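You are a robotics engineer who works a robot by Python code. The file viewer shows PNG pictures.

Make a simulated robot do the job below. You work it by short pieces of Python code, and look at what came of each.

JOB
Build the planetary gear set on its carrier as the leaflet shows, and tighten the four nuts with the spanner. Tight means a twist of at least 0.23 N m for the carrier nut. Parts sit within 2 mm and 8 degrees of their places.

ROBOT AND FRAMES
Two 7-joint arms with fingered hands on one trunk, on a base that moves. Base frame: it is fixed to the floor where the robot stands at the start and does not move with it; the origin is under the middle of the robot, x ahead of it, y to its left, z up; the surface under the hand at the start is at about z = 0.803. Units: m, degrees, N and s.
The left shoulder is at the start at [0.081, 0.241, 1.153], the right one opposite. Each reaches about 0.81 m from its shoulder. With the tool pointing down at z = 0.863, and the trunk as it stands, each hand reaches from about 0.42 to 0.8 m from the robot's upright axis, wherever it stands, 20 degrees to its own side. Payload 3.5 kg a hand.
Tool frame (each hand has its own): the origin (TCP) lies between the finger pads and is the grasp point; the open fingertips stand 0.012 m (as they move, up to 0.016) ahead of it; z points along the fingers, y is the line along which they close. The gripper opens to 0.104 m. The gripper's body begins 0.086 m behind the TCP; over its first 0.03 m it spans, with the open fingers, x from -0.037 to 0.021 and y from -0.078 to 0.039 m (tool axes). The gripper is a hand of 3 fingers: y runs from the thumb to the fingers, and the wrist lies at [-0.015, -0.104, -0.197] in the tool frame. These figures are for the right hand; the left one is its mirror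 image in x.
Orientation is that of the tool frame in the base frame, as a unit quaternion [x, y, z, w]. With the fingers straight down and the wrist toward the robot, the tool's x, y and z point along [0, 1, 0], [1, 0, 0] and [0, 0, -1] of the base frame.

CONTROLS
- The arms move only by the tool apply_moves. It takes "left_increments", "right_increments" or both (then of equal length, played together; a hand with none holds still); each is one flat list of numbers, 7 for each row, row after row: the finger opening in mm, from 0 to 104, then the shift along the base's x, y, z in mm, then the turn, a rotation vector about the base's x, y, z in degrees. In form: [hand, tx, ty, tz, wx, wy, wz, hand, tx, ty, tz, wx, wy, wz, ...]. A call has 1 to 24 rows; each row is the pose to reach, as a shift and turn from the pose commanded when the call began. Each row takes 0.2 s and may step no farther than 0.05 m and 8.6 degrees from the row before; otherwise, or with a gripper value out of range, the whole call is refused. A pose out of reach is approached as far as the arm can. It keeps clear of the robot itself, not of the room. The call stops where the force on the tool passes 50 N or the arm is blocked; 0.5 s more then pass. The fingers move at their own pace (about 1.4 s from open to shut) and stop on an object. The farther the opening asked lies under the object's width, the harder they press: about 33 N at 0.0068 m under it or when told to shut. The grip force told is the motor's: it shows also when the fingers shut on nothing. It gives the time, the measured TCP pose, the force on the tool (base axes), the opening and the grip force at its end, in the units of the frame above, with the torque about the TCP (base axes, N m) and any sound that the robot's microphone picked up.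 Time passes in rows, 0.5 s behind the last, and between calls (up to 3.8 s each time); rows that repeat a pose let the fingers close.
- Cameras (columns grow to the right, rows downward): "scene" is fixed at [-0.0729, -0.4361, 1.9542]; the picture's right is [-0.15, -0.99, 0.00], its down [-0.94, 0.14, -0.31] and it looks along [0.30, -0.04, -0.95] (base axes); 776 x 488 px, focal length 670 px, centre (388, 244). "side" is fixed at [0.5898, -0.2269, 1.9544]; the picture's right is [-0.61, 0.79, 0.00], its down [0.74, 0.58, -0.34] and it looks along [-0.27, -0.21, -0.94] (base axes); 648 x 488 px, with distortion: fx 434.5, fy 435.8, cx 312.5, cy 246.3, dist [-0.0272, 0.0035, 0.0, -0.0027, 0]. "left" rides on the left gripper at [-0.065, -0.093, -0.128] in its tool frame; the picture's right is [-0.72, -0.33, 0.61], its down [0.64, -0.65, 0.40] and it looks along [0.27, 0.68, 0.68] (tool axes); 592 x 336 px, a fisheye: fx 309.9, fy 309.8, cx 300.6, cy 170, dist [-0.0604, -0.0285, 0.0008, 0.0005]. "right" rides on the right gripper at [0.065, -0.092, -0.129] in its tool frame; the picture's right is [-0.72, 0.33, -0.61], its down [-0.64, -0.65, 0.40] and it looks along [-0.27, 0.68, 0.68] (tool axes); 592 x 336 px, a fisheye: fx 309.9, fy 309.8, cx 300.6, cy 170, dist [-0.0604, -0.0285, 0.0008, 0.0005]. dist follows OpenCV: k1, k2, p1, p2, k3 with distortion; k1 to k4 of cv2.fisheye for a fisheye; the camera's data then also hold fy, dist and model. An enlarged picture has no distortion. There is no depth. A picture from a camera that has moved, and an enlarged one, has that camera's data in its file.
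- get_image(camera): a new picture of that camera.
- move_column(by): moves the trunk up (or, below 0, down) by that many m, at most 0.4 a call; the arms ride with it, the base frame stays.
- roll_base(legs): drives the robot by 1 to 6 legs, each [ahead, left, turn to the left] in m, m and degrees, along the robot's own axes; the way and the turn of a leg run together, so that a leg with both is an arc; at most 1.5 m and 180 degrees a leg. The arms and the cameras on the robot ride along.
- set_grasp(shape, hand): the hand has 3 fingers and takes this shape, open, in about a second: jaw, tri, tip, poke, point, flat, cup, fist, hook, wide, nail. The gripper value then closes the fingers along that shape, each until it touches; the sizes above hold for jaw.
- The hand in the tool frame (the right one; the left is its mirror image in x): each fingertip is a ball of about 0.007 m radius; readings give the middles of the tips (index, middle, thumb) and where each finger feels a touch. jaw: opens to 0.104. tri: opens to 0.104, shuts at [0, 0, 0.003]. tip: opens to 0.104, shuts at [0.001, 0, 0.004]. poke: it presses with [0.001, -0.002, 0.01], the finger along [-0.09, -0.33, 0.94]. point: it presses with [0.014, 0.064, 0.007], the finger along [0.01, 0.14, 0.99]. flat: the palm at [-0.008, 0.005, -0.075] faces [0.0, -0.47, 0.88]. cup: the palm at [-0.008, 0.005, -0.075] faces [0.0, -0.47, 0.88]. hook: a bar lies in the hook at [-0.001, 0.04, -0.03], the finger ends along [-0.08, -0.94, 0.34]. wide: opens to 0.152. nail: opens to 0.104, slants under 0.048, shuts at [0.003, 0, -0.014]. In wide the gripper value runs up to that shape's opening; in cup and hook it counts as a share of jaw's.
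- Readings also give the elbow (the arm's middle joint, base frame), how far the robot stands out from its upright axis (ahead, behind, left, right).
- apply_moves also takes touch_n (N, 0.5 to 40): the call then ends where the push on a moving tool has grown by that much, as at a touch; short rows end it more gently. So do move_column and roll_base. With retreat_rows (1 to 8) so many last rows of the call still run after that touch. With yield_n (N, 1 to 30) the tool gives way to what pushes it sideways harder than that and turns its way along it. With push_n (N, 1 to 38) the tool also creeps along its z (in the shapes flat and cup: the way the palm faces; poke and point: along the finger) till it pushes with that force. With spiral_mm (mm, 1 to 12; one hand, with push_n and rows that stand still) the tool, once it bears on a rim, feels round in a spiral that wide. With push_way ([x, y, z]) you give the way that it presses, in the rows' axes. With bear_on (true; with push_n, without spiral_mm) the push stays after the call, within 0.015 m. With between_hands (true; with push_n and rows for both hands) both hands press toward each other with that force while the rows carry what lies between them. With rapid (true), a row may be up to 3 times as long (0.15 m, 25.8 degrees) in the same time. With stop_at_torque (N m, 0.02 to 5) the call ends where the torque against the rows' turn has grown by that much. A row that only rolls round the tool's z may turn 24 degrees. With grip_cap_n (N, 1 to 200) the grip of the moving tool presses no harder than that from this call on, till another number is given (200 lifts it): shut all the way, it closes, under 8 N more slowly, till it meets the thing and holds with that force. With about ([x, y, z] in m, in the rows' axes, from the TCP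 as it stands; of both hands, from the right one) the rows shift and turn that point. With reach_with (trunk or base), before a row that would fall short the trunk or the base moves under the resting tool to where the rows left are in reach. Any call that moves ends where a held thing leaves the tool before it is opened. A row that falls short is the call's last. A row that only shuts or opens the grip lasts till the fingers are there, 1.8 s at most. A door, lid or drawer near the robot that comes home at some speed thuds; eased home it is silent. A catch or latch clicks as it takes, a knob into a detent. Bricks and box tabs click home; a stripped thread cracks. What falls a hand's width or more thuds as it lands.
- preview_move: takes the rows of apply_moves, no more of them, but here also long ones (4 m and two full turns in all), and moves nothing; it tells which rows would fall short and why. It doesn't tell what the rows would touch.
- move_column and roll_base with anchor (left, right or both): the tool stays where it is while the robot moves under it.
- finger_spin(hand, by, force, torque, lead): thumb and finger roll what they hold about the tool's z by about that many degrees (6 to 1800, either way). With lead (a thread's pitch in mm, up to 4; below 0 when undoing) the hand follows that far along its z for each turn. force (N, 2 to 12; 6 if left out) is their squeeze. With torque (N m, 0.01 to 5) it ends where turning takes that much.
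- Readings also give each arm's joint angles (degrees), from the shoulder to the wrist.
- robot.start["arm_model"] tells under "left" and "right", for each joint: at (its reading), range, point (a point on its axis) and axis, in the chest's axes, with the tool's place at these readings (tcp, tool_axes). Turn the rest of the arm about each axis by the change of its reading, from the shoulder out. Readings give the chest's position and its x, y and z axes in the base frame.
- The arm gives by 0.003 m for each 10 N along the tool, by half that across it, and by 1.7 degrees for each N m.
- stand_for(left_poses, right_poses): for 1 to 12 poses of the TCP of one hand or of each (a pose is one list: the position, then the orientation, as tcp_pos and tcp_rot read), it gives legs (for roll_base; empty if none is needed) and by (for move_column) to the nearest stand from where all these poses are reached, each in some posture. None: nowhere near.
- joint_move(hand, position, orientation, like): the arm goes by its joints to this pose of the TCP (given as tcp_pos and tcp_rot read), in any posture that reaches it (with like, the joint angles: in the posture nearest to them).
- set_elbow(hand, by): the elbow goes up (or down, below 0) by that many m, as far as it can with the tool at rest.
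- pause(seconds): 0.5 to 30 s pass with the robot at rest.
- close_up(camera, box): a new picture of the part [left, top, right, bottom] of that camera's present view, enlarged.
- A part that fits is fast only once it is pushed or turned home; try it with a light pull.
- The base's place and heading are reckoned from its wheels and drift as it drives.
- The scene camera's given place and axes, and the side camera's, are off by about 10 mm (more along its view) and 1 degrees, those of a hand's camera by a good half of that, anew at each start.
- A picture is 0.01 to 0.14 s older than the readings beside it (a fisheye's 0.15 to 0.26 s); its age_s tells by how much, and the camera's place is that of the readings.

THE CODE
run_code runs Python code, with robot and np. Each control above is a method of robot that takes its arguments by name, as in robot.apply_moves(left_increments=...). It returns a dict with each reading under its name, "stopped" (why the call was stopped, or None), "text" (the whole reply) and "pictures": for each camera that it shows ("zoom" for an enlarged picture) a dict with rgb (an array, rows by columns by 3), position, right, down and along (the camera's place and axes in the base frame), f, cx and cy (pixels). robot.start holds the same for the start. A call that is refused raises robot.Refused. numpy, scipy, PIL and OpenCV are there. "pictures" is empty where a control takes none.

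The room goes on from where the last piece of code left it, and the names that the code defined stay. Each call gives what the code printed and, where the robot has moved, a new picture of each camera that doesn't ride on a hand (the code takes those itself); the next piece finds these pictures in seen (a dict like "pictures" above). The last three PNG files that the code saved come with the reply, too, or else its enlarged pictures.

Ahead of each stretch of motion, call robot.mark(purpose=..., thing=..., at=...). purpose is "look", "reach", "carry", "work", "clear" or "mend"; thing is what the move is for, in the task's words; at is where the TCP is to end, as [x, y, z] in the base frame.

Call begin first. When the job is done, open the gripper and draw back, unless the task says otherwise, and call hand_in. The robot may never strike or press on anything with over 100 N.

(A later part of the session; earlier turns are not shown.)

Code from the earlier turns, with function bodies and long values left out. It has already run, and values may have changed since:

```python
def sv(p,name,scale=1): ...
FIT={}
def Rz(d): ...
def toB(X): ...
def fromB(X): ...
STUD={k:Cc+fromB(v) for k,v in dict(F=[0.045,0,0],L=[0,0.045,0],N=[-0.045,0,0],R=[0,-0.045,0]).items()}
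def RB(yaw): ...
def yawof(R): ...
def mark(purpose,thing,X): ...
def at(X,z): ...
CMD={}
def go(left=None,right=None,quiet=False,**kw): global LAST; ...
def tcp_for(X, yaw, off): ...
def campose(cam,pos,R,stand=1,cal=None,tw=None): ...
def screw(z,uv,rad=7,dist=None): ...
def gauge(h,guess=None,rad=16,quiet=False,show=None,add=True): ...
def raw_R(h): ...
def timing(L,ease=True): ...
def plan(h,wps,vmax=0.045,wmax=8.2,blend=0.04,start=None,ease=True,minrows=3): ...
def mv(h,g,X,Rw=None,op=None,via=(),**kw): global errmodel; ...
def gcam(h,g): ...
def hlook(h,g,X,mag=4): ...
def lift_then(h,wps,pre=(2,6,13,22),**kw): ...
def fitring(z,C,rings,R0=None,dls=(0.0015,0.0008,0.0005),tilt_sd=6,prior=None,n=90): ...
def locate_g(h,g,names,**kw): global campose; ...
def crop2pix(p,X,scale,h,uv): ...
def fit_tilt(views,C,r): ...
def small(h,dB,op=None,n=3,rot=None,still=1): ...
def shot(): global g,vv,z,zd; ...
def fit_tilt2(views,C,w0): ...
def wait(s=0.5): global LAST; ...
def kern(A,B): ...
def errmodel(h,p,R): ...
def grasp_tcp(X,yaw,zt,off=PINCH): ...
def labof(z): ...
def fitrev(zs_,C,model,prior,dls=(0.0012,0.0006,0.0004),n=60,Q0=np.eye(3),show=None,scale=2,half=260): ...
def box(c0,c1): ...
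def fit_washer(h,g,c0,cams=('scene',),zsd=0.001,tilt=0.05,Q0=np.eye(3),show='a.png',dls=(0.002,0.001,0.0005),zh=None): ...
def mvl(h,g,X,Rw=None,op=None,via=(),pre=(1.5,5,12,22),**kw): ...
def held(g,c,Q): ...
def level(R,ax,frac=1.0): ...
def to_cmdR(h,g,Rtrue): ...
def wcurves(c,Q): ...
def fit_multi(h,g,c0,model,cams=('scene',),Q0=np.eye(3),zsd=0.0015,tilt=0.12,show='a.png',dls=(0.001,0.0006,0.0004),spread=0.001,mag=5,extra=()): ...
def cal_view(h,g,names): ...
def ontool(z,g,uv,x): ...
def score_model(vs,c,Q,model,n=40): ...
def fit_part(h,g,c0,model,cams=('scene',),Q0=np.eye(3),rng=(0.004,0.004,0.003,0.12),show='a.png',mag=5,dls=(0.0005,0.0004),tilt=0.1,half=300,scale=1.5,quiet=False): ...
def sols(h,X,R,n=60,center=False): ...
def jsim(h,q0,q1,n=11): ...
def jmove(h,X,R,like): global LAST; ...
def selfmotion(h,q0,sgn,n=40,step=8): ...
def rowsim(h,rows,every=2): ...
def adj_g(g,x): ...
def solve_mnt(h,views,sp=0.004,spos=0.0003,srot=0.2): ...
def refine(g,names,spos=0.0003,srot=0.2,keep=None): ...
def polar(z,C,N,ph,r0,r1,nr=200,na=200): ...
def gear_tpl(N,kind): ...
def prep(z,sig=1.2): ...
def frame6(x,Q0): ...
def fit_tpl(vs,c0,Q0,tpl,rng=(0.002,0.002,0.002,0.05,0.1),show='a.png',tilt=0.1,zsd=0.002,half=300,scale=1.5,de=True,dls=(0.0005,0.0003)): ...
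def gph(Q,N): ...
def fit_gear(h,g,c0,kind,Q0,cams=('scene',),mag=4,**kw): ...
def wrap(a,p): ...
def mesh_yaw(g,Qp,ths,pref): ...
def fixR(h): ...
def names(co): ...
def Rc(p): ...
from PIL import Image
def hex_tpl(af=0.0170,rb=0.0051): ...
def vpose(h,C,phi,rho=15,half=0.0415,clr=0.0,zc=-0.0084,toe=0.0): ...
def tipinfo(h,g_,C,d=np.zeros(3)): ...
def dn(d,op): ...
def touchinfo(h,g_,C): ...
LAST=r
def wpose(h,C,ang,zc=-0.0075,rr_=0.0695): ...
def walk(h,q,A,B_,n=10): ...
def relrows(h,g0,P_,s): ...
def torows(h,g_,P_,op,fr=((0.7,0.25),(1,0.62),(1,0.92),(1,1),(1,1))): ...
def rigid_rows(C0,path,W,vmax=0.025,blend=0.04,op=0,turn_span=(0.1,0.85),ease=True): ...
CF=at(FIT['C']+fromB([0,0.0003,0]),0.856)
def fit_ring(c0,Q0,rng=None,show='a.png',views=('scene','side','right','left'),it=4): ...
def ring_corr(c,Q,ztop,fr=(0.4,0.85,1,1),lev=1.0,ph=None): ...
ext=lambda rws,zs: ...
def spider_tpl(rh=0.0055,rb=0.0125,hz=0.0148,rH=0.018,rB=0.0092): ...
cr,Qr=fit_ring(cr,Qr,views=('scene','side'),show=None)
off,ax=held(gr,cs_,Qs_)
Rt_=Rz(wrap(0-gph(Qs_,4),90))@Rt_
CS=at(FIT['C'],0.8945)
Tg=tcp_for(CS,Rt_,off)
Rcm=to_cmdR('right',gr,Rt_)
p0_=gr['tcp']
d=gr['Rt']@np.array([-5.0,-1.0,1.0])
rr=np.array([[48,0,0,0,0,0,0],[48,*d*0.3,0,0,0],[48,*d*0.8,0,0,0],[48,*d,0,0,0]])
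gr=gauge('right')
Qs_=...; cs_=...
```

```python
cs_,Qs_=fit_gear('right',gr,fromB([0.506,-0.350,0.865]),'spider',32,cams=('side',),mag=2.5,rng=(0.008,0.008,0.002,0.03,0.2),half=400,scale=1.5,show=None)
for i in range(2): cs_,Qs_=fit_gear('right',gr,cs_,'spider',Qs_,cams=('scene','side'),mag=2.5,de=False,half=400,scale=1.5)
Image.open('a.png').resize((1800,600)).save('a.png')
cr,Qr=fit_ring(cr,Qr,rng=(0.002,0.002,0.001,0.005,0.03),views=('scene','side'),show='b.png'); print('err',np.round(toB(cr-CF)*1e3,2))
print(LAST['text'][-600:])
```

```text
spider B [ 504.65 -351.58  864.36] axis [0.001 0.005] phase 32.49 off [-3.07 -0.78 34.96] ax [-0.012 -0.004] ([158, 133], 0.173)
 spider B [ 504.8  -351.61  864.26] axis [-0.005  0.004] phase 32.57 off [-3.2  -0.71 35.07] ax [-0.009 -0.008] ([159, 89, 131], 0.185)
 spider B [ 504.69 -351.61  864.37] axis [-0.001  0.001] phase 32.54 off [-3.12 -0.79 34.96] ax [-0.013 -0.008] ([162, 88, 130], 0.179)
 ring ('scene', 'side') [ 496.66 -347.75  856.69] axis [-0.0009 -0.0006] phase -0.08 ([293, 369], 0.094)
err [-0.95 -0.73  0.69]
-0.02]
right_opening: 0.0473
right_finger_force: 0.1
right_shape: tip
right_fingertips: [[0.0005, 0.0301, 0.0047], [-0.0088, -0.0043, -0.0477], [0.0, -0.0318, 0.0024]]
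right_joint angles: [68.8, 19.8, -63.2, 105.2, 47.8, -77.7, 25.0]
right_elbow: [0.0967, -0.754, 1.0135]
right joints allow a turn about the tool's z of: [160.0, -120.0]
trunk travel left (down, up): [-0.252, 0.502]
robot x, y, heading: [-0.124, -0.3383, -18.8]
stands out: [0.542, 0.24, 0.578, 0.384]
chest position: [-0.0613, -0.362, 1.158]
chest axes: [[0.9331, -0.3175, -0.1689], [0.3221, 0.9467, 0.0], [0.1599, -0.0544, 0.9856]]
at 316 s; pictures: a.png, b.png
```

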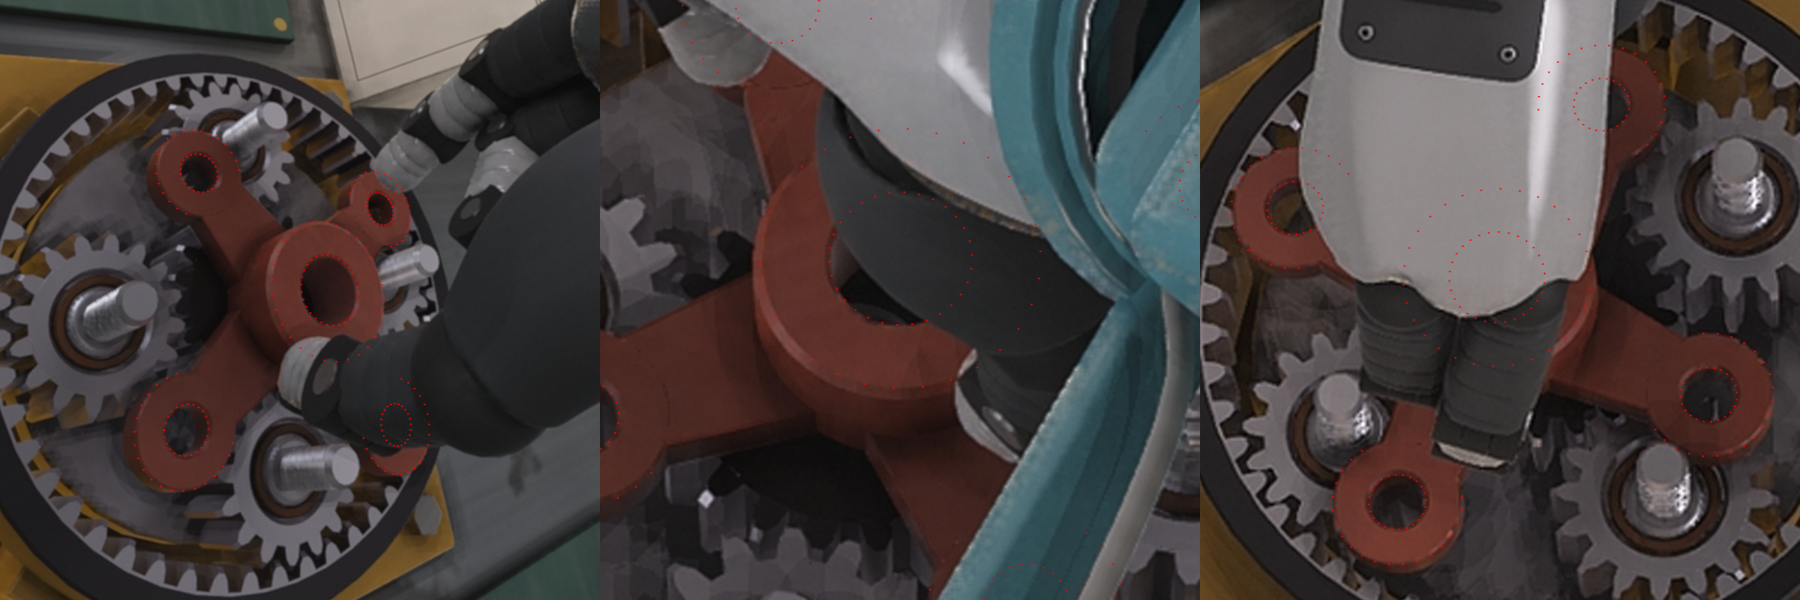

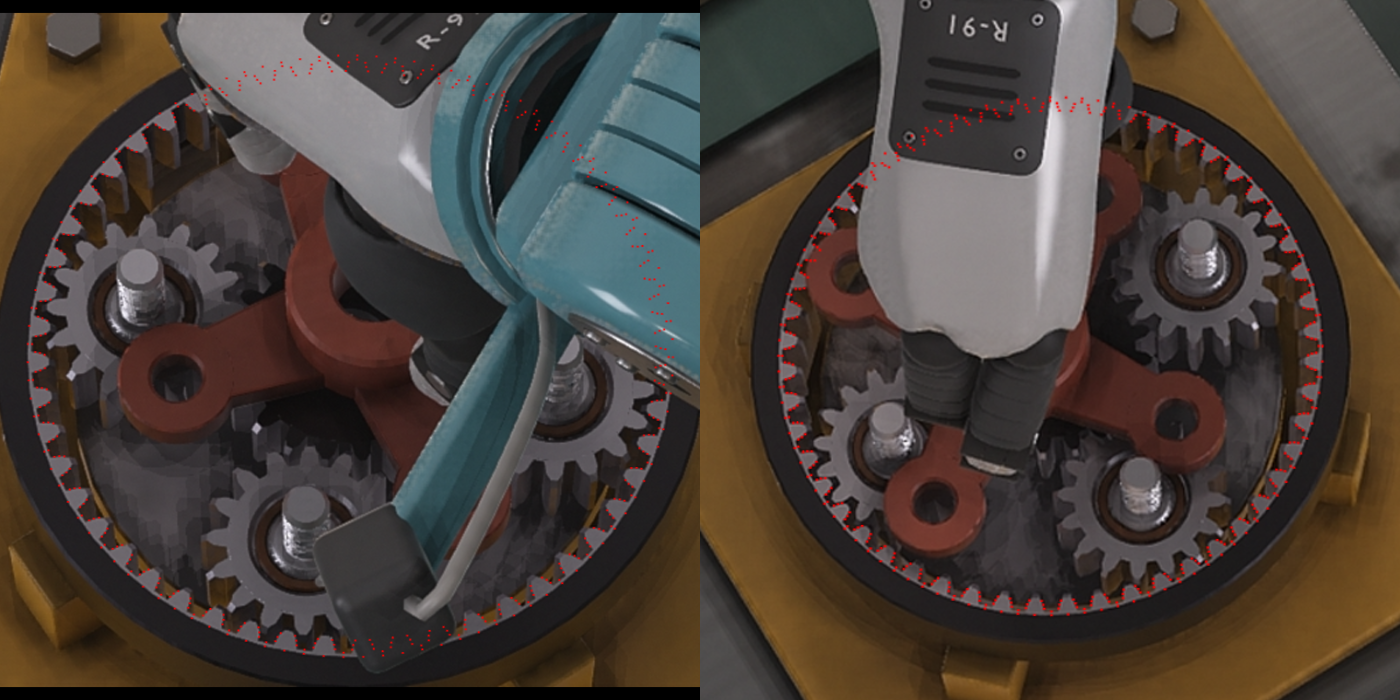

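```python
X1=grasp_tcp(cs_,60,0.8768,np.array([0.0003,-0.0005,0]))
mark('mend','spider',X1)
R1=to_cmdR('right',gr,RB(60))
rr=mv('right',gr,X1,R1,45,via=[(at(X1,0.894),R1,45,0.004)],vmax=0.012)
rr=np.vstack([rr,rr[-1:]]); print(np.round(rr,1))
r=go(right=rr)
gr=gauge('right')
cs_,Qs_=fit_gear('right',gr,cs_,'spider',Qs_,cams=('side',),mag=2.5,rng=(0.002,0.002,0.001,0.01,0.05),half=400,scale=1.5)
sv(hlook('right',gr,cs_,3),'a.png',1.6)
```

```text
[[ 47.3   0.3  -0.9  -1.3   0.2   0.    2.9]
 [ 45.8   0.9  -2.7  -4.2   0.7   0.1   8.8]
 [ 45.    1.2  -3.6 -12.8   1.    0.1  11.8]
 [ 45.    1.2  -3.6 -19.    1.    0.1  11.8]
 [ 45.    1.2  -3.6 -21.8   1.    0.1  11.8]
 [ 45.    1.2  -3.6 -22.5   1.    0.1  11.8]
 [ 45.    1.2  -3.6 -22.5   1.    0.1  11.8]]
  read-cmd [ 2.   2.4 -0.9]
right t=317.6 B=[ 506.6 -350.9  876.1] yaw=60.0 tilt=[ 0.1 -0.4] F=[-0.3  0.5  0.4] T=[ 0.04 -0.05 -0.05] open=45.2 gf=0.1 q=[67.1, 21.6, -63.3, 100.5, 56.0, -69.9, 8.4]
  > right joints allow a turn about the tool's z of: [80.0, -100.0]
 gauge {'scene': 4, 'side': 4} rms px 0.24 TRUE [ 505.79 -351.31  876.44] yaw 60.04 | -read [ 0.9 -7.2 -3.3] -fk [ 1.2 -7.7 -3.3] -cmd [ 3.  -4.8 -4.1]
 spider B [ 504.12 -351.26  864.  ] axis [-0.002  0.004] phase 32.28 off [ 1.49 -0.83 12.43] ax [0.001 0.005] ([158, 123], 0.182)
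at 318 s; pictures: scene, side, a.png
```

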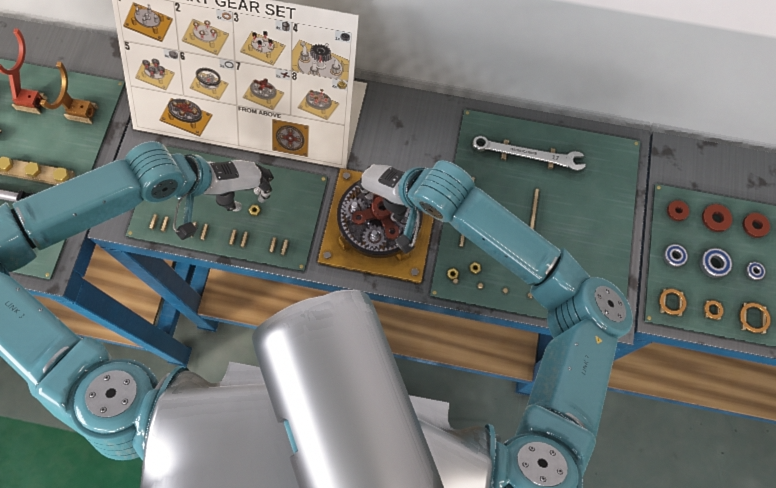

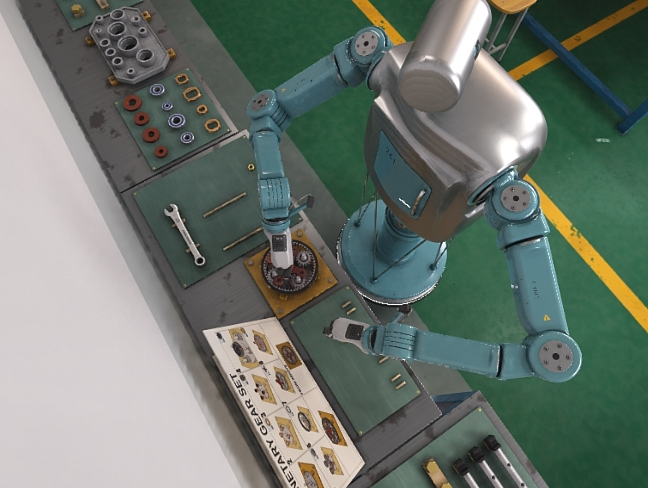

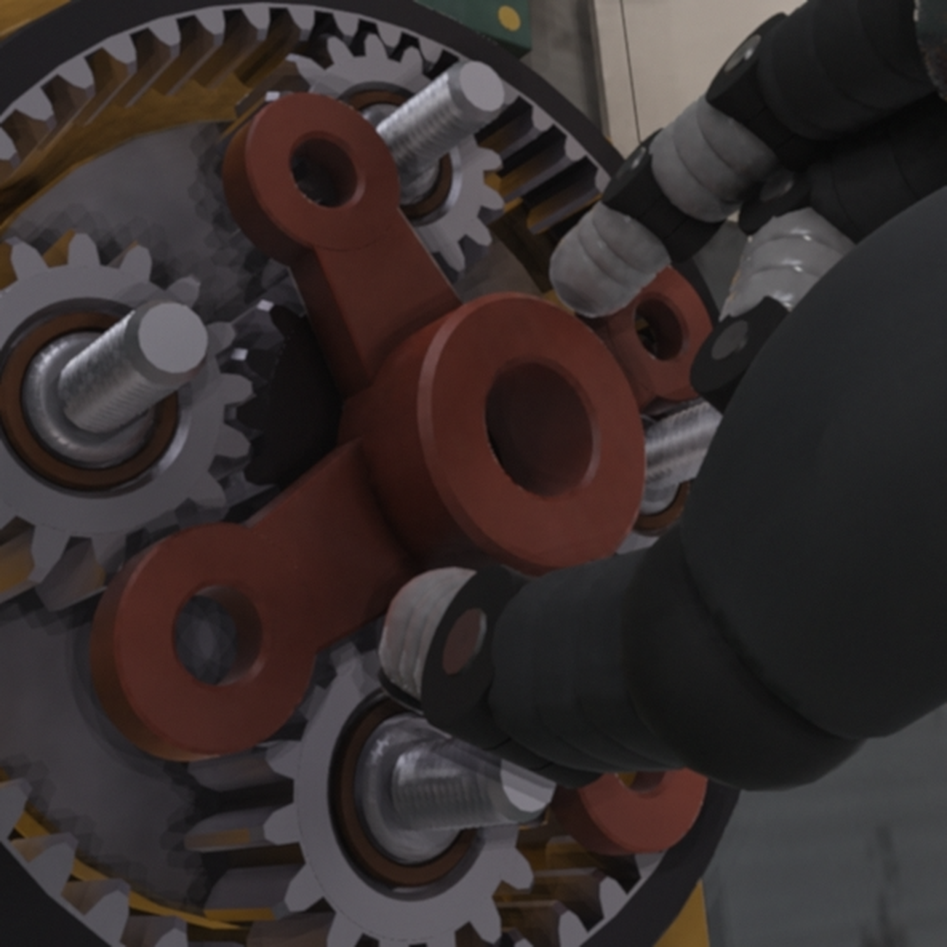

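```python
d0=gr['Rt']@np.array([1.0,-0.3,0])
d1=d0+at(FIT['C']+fromB([0,0.0002,0])-cs_,0)*1e3
mark('mend','spider',gr['tcp']+d1/1e3)
rr=np.array([[33,*d0,0,0,0]]*2+[[33,*(d0+(d1-d0)*f_),0,0,-6*w_] for f_,w_ in((0.3,0),(0.7,0.3),(0.95,0.8),(1,1))])
r=go(right=rr)
gr=gauge('right')
cs_,Qs_=fit_gear('right',gr,at(FIT['C'],0.8644),'spider',27,cams=('side',),mag=2.5,rng=(0.004,0.004,0.001,0.02,0.15),half=400,scale=1.5,show=None)
cs_,Qs_=fit_gear('right',gr,cs_,'spider',Qs_,cams=('scene','side'),mag=2.5,de=False,half=400,scale=1.5)
Image.open('a.png').resize((1800,600)).save('a.png')
```

```text
read-cmd [ 1.   1.6 -0.5]
right t=319.3 B=[ 497.9 -347.3  876.6] yaw=53.9 tilt=[ 0.1 -0.1] F=[ 0.8 -1.1 -1.5] T=[ 0.02 -0.02  0.01] open=32.7 gf=2.5 q=[66.0, 21.0, -63.6, 103.9, 50.1, -72.6, 17.8]
  > right_touch: [[0.0003, 0.0179, 0.0038], -, [0.0002, -0.0194, 0.0032]]
  > right joints allow a turn about the tool's z of: [70.0, -120.0]
 gauge {'scene': 3, 'side': 4} rms px 0.19 TRUE [ 497.71 -347.43  876.63] yaw 53.94 | -read [ 1.4 -6.9 -3.5] -fk [ 1.3 -7.5 -3.4] -cmd [ 2.4 -5.3 -4. ]
 spider B [ 497.9  -347.15  863.94] axis [-0.001 -0.005] phase 25.49 off [ 0.    0.31 12.68] ax [-0.001 -0.003] ([157, 133], 0.159)
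 spider B [ 497.86 -347.25  864.12] axis [ 0.002 -0.003] phase 25.4 off [-0.02  0.21 12.51] ax [-0.003  0.001] ([155, 107, 136], 0.162)
at 319 s; pictures: scene, side, a.png
```

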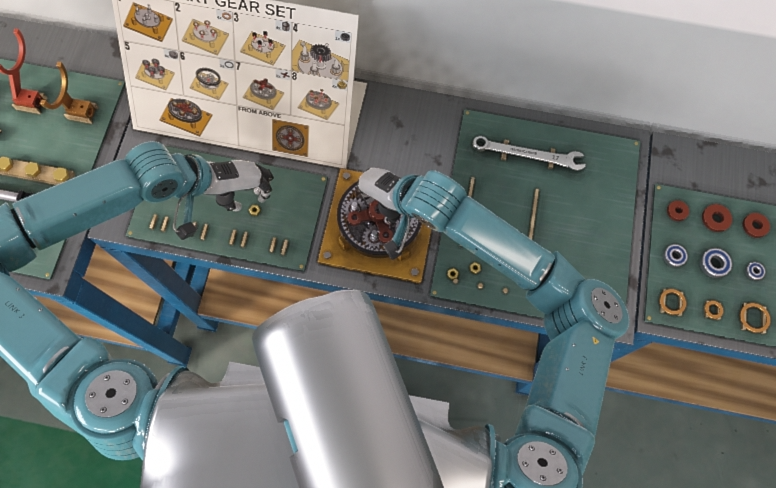

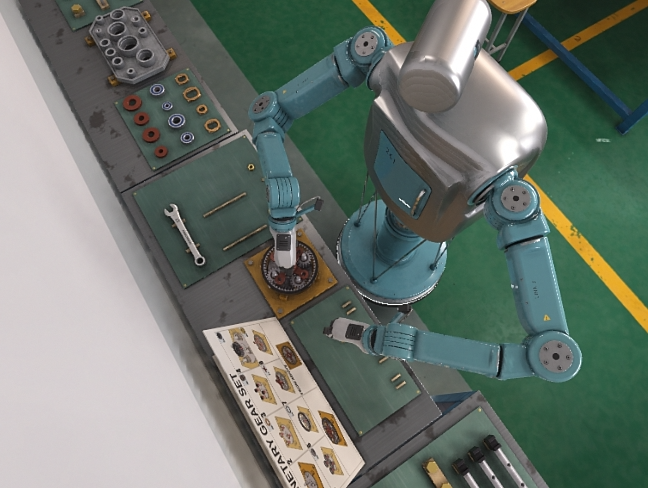

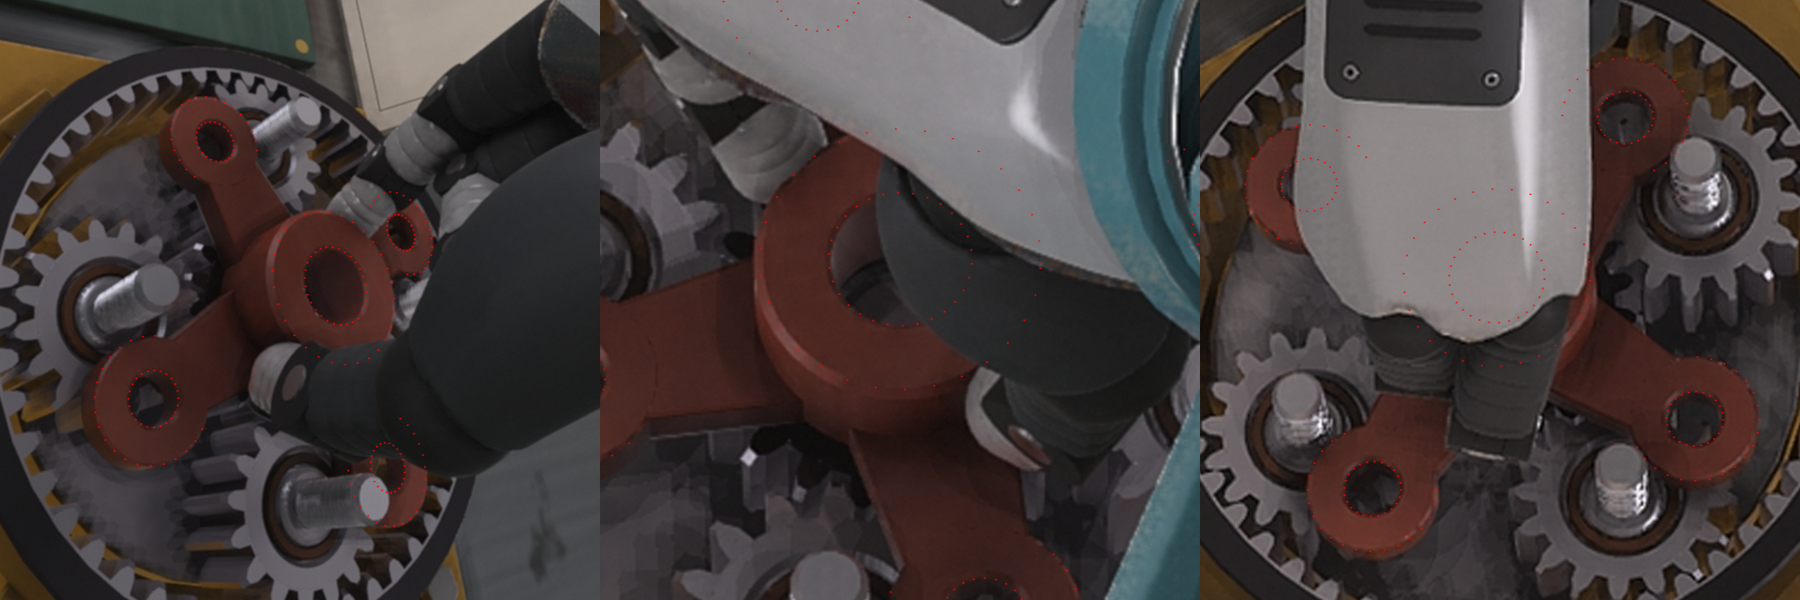

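```python
W_=69.9-yawof(gr['Rt'])
mark('mend','spider',at(gr['tcp'],0.868))
rr=np.array([[42,0,0,z_,0,0,W_*w_] for z_,w_ in((0,0),(0,0.3),(-1,0.8),(-4.5,1),(-7.5,1),(-8.6,1),(-8.6,1))])
r=go(right=rr)
gr=gauge('right')
cs_,Qs_=fit_gear('right',gr,cs_,'spider',Qs_,cams=('side',),mag=2.5,rng=(0.002,0.002,0.001,0.02,0.08),half=400,scale=1.5,show=None)
cs_,Qs_=fit_gear('right',gr,cs_,'spider',Qs_,cams=('scene','side'),mag=2.5,de=False,half=400,scale=1.5,show=None)
print(np.round(np.array(r['right_fingertips'])*1e3,1).tolist())
sv(hlook('right',gr,cs_,3),'a.png',1.6)
```

```text
read-cmd [ 1.1  1.5 -1.2]
right t=321.8 B=[ 498.2 -347.4  867.3] yaw=69.6 tilt=[ 0.2 -0.3] F=[-0.8 -0.5  1.6] T=[ 0.01 -0.01  0.  ] open=40.0 gf=0.1 q=[67.1, 21.4, -63.8, 97.8, 62.7, -68.1, -3.4]
  > right_touch: [[0.0029, 0.0302, 0.0116], -, -]
  > right joints allow a turn about the tool's z of: [90.0, -100.0]
 gauge {'scene': 4, 'side': 4} rms px 0.2 TRUE [ 497.81 -347.5   867.59] yaw 69.67 | -read [ 1.5 -6.9 -3.2] -fk [ 1.  -6.9 -3.4] -cmd [ 2.5 -5.4 -4.4]
 spider B [ 497.88 -347.33  863.73] axis [ 0.003 -0.003] phase 25.38 off [0.   0.17 3.85] ax [-0.006  0.001] ([145, 139], 0.155)
 spider B [ 497.89 -347.32  863.88] axis [ 0.003 -0.004] phase 25.39 off [-0.01  0.18  3.71] ax [-0.006  0.   ] ([137, 109, 135], 0.156)
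[[-0.4, 28.1, 4.7], [-9.4, -4.1, -47.7], [0.3, -28.0, 3.3]]
at 322 s; pictures: scene, side, a.png
```

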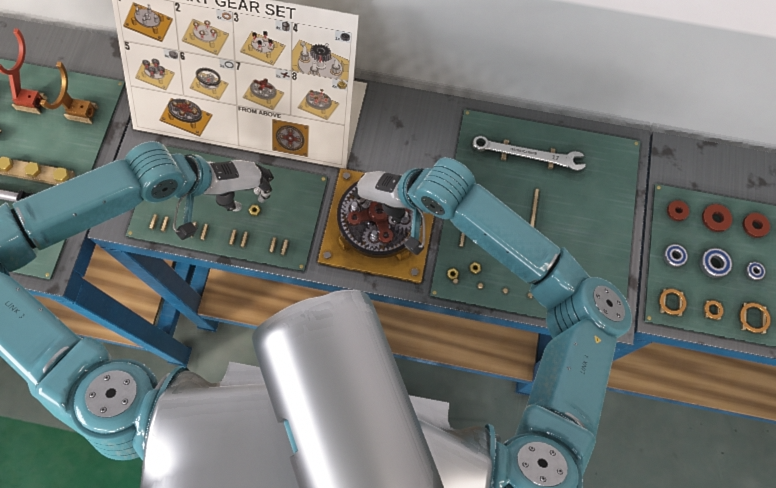

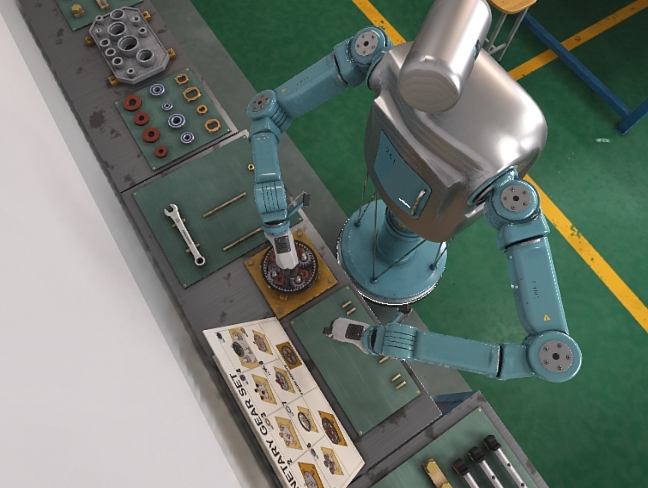

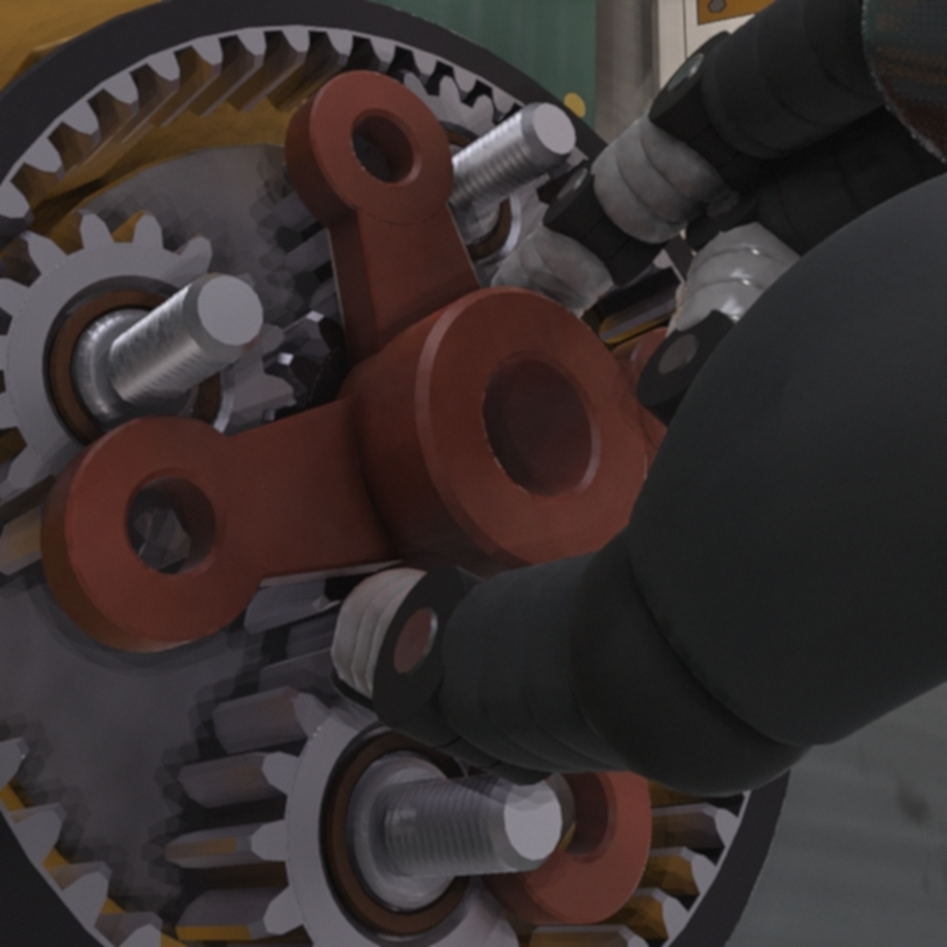

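```python
d=gr['Rt']@np.array([-0.5,0.3,-0.4])
rr=np.array([[0,*d,0,0,0]]*8)
r=go(right=rr,grip_cap_n=25)
gr=gauge('right')
cs_,Qs_=fit_gear('right',gr,cs_,'spider',Qs_,cams=('side',),mag=2.5,rng=(0.003,0.003,0.001,0.03,0.08),half=400,scale=1.5,show=None)
cs_,Qs_=fit_gear('right',gr,cs_,'spider',Qs_,cams=('scene','side'),mag=2.5,de=False,half=400,scale=1.5,show=None)
print(np.round(np.array(r['right_fingertips'])*1e3,1).tolist())
sv(hlook('right',gr,cs_,3),'a.png',1.2)
for k in STUD: print(k,np.round(toB(STUD[k])*1e3,2))
```

```text
read-cmd [ 1.7  2.3 -1.1]
right t=324.2 B=[ 499.3 -346.4  867.8] yaw=69.6 tilt=[ 0.2 -0.2] F=[-0.7 -0.6  0.1] T=[ 0.05 -0.    0.04] open=29.3 gf=25.6 q=[67.1, 21.3, -63.8, 97.5, 62.8, -68.0, -3.6]
  > right_touch: [[0.0026, 0.0187, 0.0052], -, [0.0, -0.0193, 0.0029]]
  > right joints allow a turn about the tool's z of: [90.0, -100.0]
 gauge {'scene': 4, 'side': 4} rms px 0.15 TRUE [ 498.64 -346.91  867.51] yaw 69.68 | -read [ 1.1 -7.2 -3.8] -fk [ 1.1 -6.6 -2.9] -cmd [ 2.8 -4.9 -4.9]
 spider B [ 497.81 -345.28  863.96] axis [ 0.    -0.002] phase 30.64 off [1.34 1.23 3.56] ax [-0.002  0.001] ([156, 136], 0.151)
 spider B [ 497.93 -345.28  863.96] axis [ 0.    -0.003] phase 30.68 off [1.23 1.27 3.55] ax [-0.002  0.   ] ([158, 110, 128], 0.15)
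[[2.3, 22.7, 3.3], [-9.1, -3.0, -58.6], [0.3, -22.2, 2.6]]
F [ 542.5  -347.32  879.33]
L [ 497.66 -302.38  879.26]
N [ 452.69 -347.33  879.35]
R [ 497.58 -392.23  879.34]
at 324 s; pictures: scene, side, a.png
```

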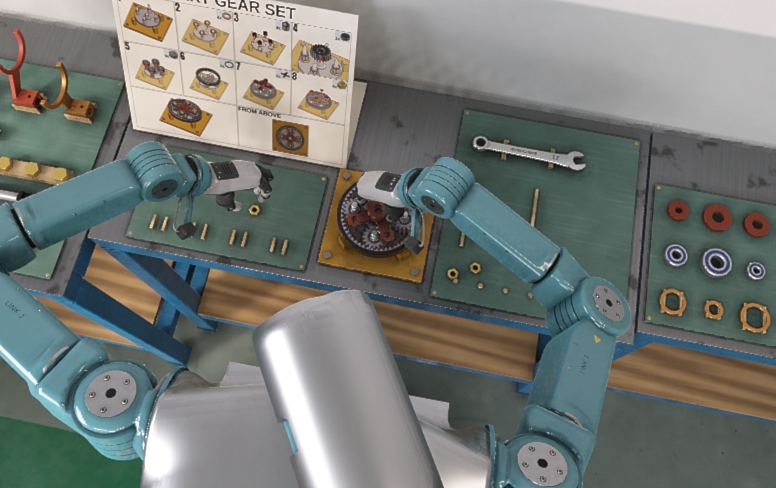

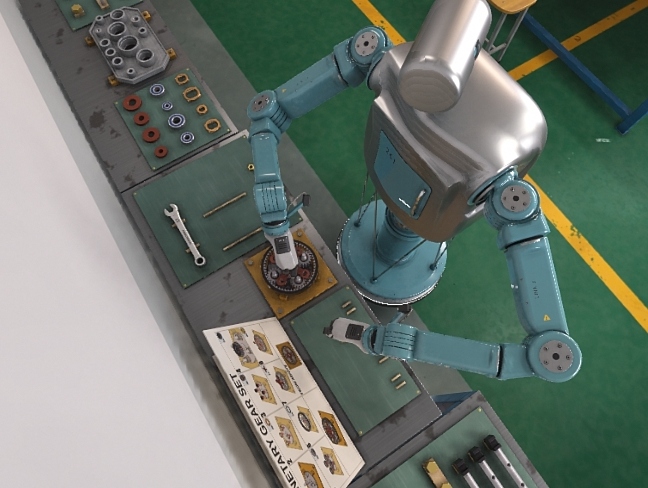

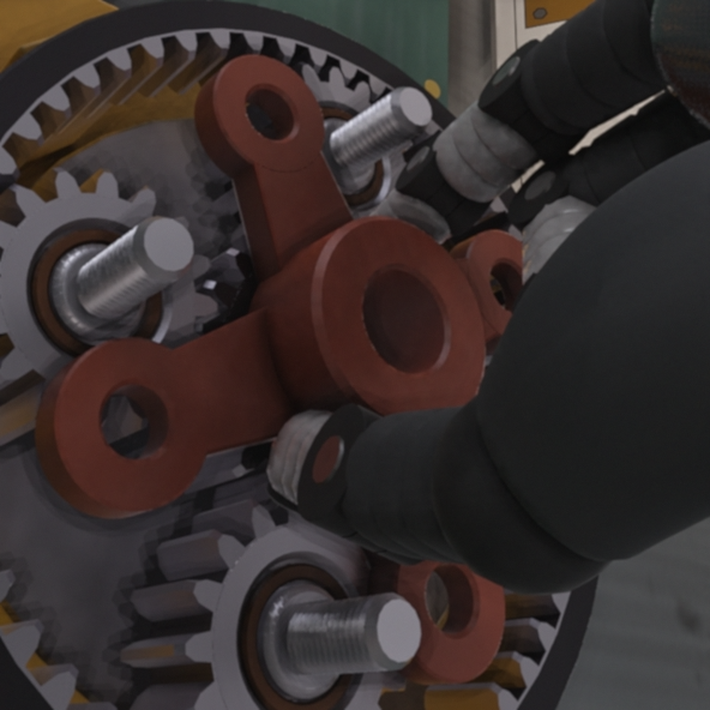

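```python
off,ax=held(gr,cs_,Qs_); W_=-gph(Qs_,4)
Rt_=Rz(W_)@gr['Rt']; Tg=tcp_for(at(FIT['C'],0.893),Rt_,off)
de=errmodel('right',CMD['right'][0]+Tg-gr['tcp'],Rz(W_)@CMD['right'][1])-errmodel('right',*CMD['right'])
d=(Tg-gr['tcp']-de)*1e3; print(np.round(toB(d),2),W_,np.round(toB(de)*1e3,2))
mark('carry','spider',Tg)
rr=np.array([[0,d[0]*a,d[1]*a,d[2]*b,0,0,w_] for a,b,w_ in((0,0.3,0),(0.5,0.78,-1),(1,1,-5.5),(1,1,-21),(1,1,W_))])
r=go(right=rr)
gr=gauge('right')
cs_,Qs_=fit_gear('right',gr,at(FIT['C'],0.8905),'spider',0,cams=('side',),mag=2.5,rng=(0.005,0.005,0.004,0.12,0.14),half=400,scale=1.5,show=None)
for i in range(2): cs_,Qs_=fit_gear('right',gr,cs_,'spider',Qs_,cams=('scene','side'),mag=2.5,de=False,half=400,scale=1.5)
Image.open('a.png').resize((1800,600)).save('a.png')
def holeinfo(c,Q):
    for k in 'FLNR':
        hs=[c+Q@np.array([0.045*np.cos(a),0.045*np.sin(a),-0.008]) for a in np.arange(4)*np.pi/2]
        h_=min(hs,key=lambda p_:np.linalg.norm(p_-STUD[k])); print('  ',k,np.round(toB(h_-STUD[k])*1e3,1))
holeinfo(cs_,Qs_)
```

```text
[-0.8  -2.11 29.12] -30.683259415499748 [-0.45 -0.06 -0.08]
  read-cmd [ 0.4  2.7 -0.9]
right t=325.7 B=[ 496.8 -348.3  897. ] yaw=38.9 tilt=[0.5 0.1] F=[ 0.7 -0.2 -3.2] T=[ 0.05 -0.01  0.02] open=28.8 gf=24.9 q=[66.8, 19.2, -63.2, 108.5, 41.1, -81.5, 36.1]
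  > right_touch: [[0.0019, 0.0193, 0.0042], -, [0.0024, -0.0198, 0.0032]]
  > right joints allow a turn about the tool's z of: [150.0, -140.0]
 gauge {'scene': 3, 'side': 4} rms px 0.17 TRUE [ 497.66 -348.89  897.1 ] yaw 39.05 | -read [ 2.2 -7.4 -3.5] -fk [ 1.3 -7.6 -3.3] -cmd [ 2.6 -4.8 -4.4]
 spider B [ 497.32 -346.03  893.03] axis [ 0.017 -0.017] phase -3.17 off [2.41 1.52 4.09] ax [-0.018  0.006] ([159, 119], 0.16)
 spider B [ 497.29 -346.06  893.1 ] axis [ 0.019 -0.017] phase -3.29 off [2.4  1.48 4.02] ax [-0.019  0.007] ([164, 92, 113], 0.151)
 spider B [ 497.3  -346.05  893.13] axis [ 0.02  -0.016] phase -3.28 off [2.41 1.49 3.99] ax [-0.019  0.008] ([161, 90, 117], 0.163)
   F [-0.4 -1.2  4.9]
   L [2.1 1.4 6.6]
   N [-0.5  4.   6.7]
   R [-3.   1.4  5.1]
at 326 s; pictures: scene, side, a.png
```

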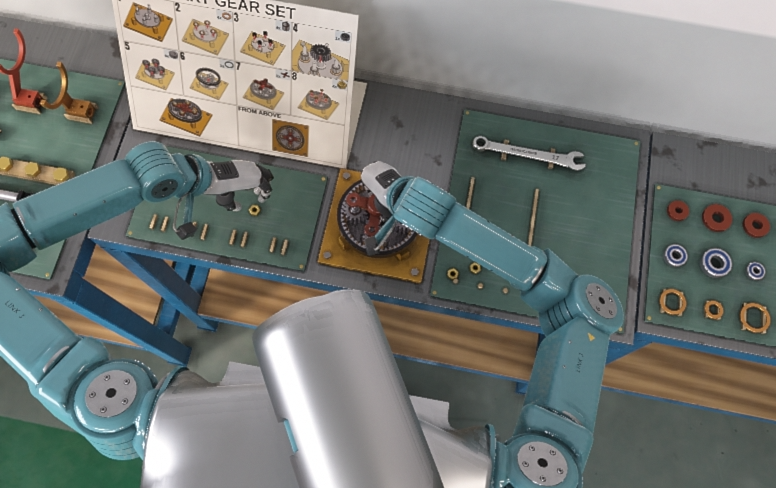

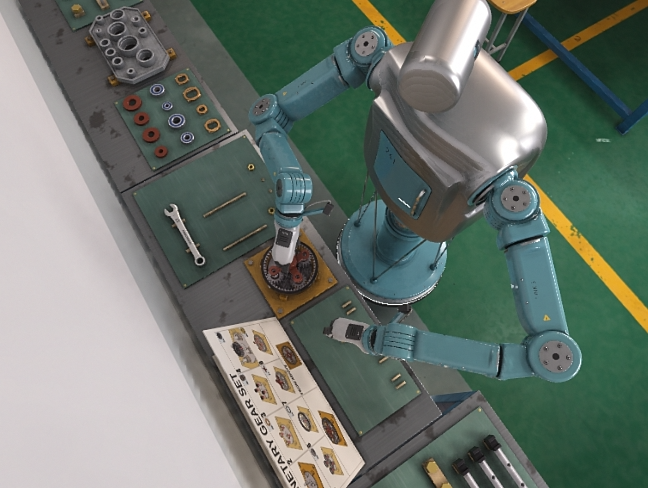

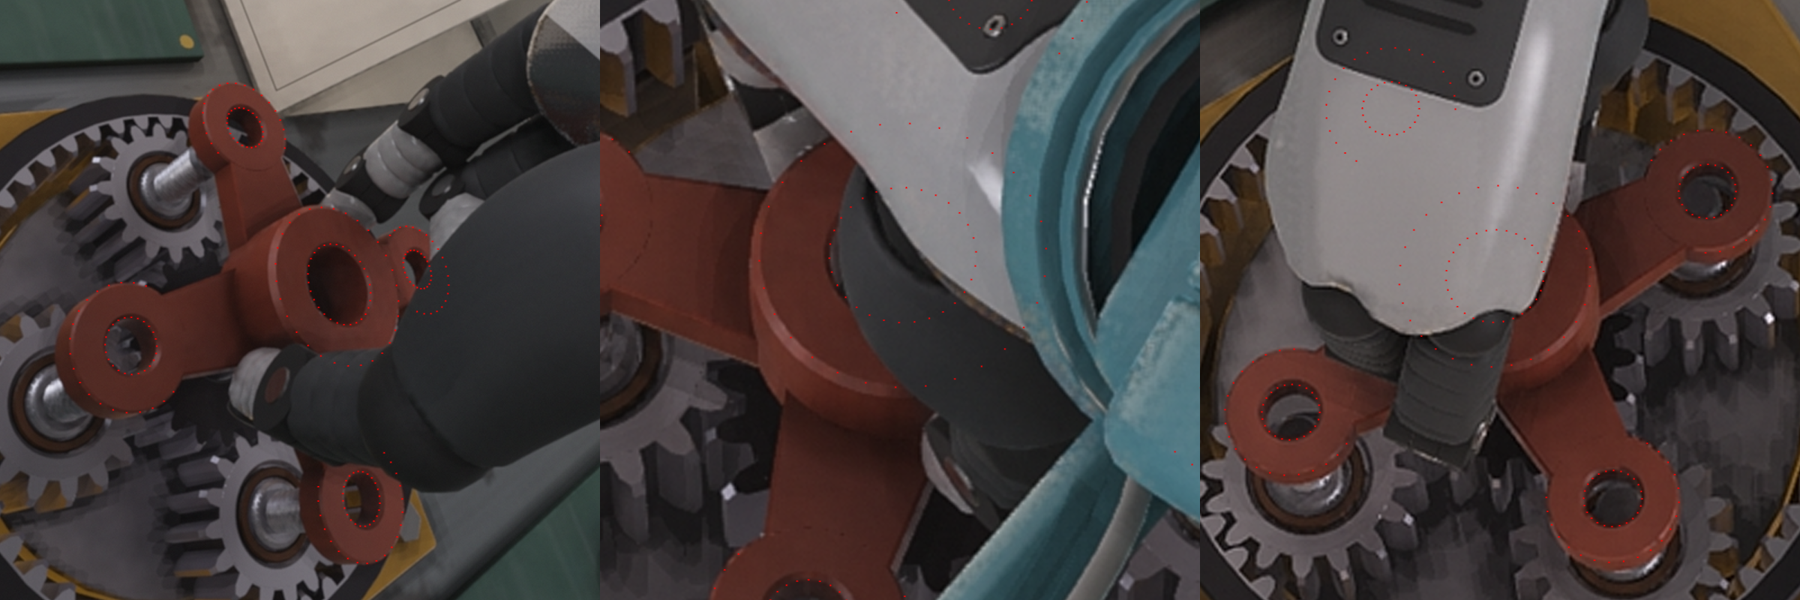

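```python
W_=3.6; Qw=Rz(W_); cb=cs_-0.008*Qs_[:,2]
d=(at(FIT['C'],0)-at(gr['tcp']+Qw@(cb-gr['tcp']),0))*1e3; print(np.round(toB(d),2))
mark('carry','spider',at(gr['tcp']+d/1e3,0.869))
rr=np.array([[0,d[0]*a,d[1]*a,-z_,0,0,W_*a] for a,z_ in((0.8,1.5),(1,3.5),(1,6),(1,8.5),(1,12),(1,16.5),(1,21),(1,25),(1,27.5))])
r=go(right=rr,touch_n=7)
gr=gauge('right')
cs_,Qs_=fit_gear('right',gr,gr['tcp']+gr['Rt']@np.array([0.002,0.0015,0.0045]),'spider',0,cams=('side',),mag=2.5,rng=(0.004,0.004,0.004,0.12,0.1),half=400,scale=1.5,show=None)
for i in range(2): cs_,Qs_=fit_gear('right',gr,cs_,'spider',Qs_,cams=('scene','side'),mag=2.5,de=False,half=400,scale=1.5)
Image.open('a.png').resize((1800,600)).save('a.png')
holeinfo(cs_,Qs_)
```

```text
[ 0.66 -1.36  0.  ]
  read-cmd [ 0.8  0.6 -1.6]
right t=328.0 B=[ 497.8 -351.8  868.9] yaw=42.6 tilt=[-0.1 -0.1] F=[ 0.5 -0.7 -3.7] T=[-0.02  0.02 -0.03] open=28.4 gf=25.2 q=[65.1, 20.6, -65.5, 106.5, 41.2, -76.2, 31.9]
  > right_touch: [[0.0015, 0.0186, 0.0051], -, [0.0011, -0.0189, 0.0031]]
  > right joints allow a turn about the tool's z of: [160.0, -130.0]
 gauge {'scene': 3, 'side': 4} rms px 0.18 TRUE [ 497.43 -350.3   869.48] yaw 42.63 | -read [ 0.9 -5.4 -2.9] -fk [ 0.2 -6.6 -3.3] -cmd [ 1.7 -4.8 -4.5]
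 spider B [ 496.96 -347.56  865.44] axis [0.    0.007] phase -0.01 off [2.34 1.51 4.04] ax [0.004 0.004] ([121, 103], 0.154)
 spider B [ 497.04 -347.57  865.35] axis [0.002 0.007] phase -0.02 off [2.28 1.56 4.12] ax [0.003 0.006] ([115, 78, 96], 0.148)
 spider B [ 497.06 -347.59  865.35] axis [0.002 0.006] phase 0.0 off [2.25 1.56 4.13] ax [0.002 0.005] ([110, 75, 101], 0.146)
   F [ -0.4  -0.3 -22. ]
   L [ -0.6  -0.3 -22.2]
   N [ -0.6  -0.3 -21.9]
   R [ -0.5  -0.4 -21.7]
at 328 s; pictures: scene, side, a.png
```

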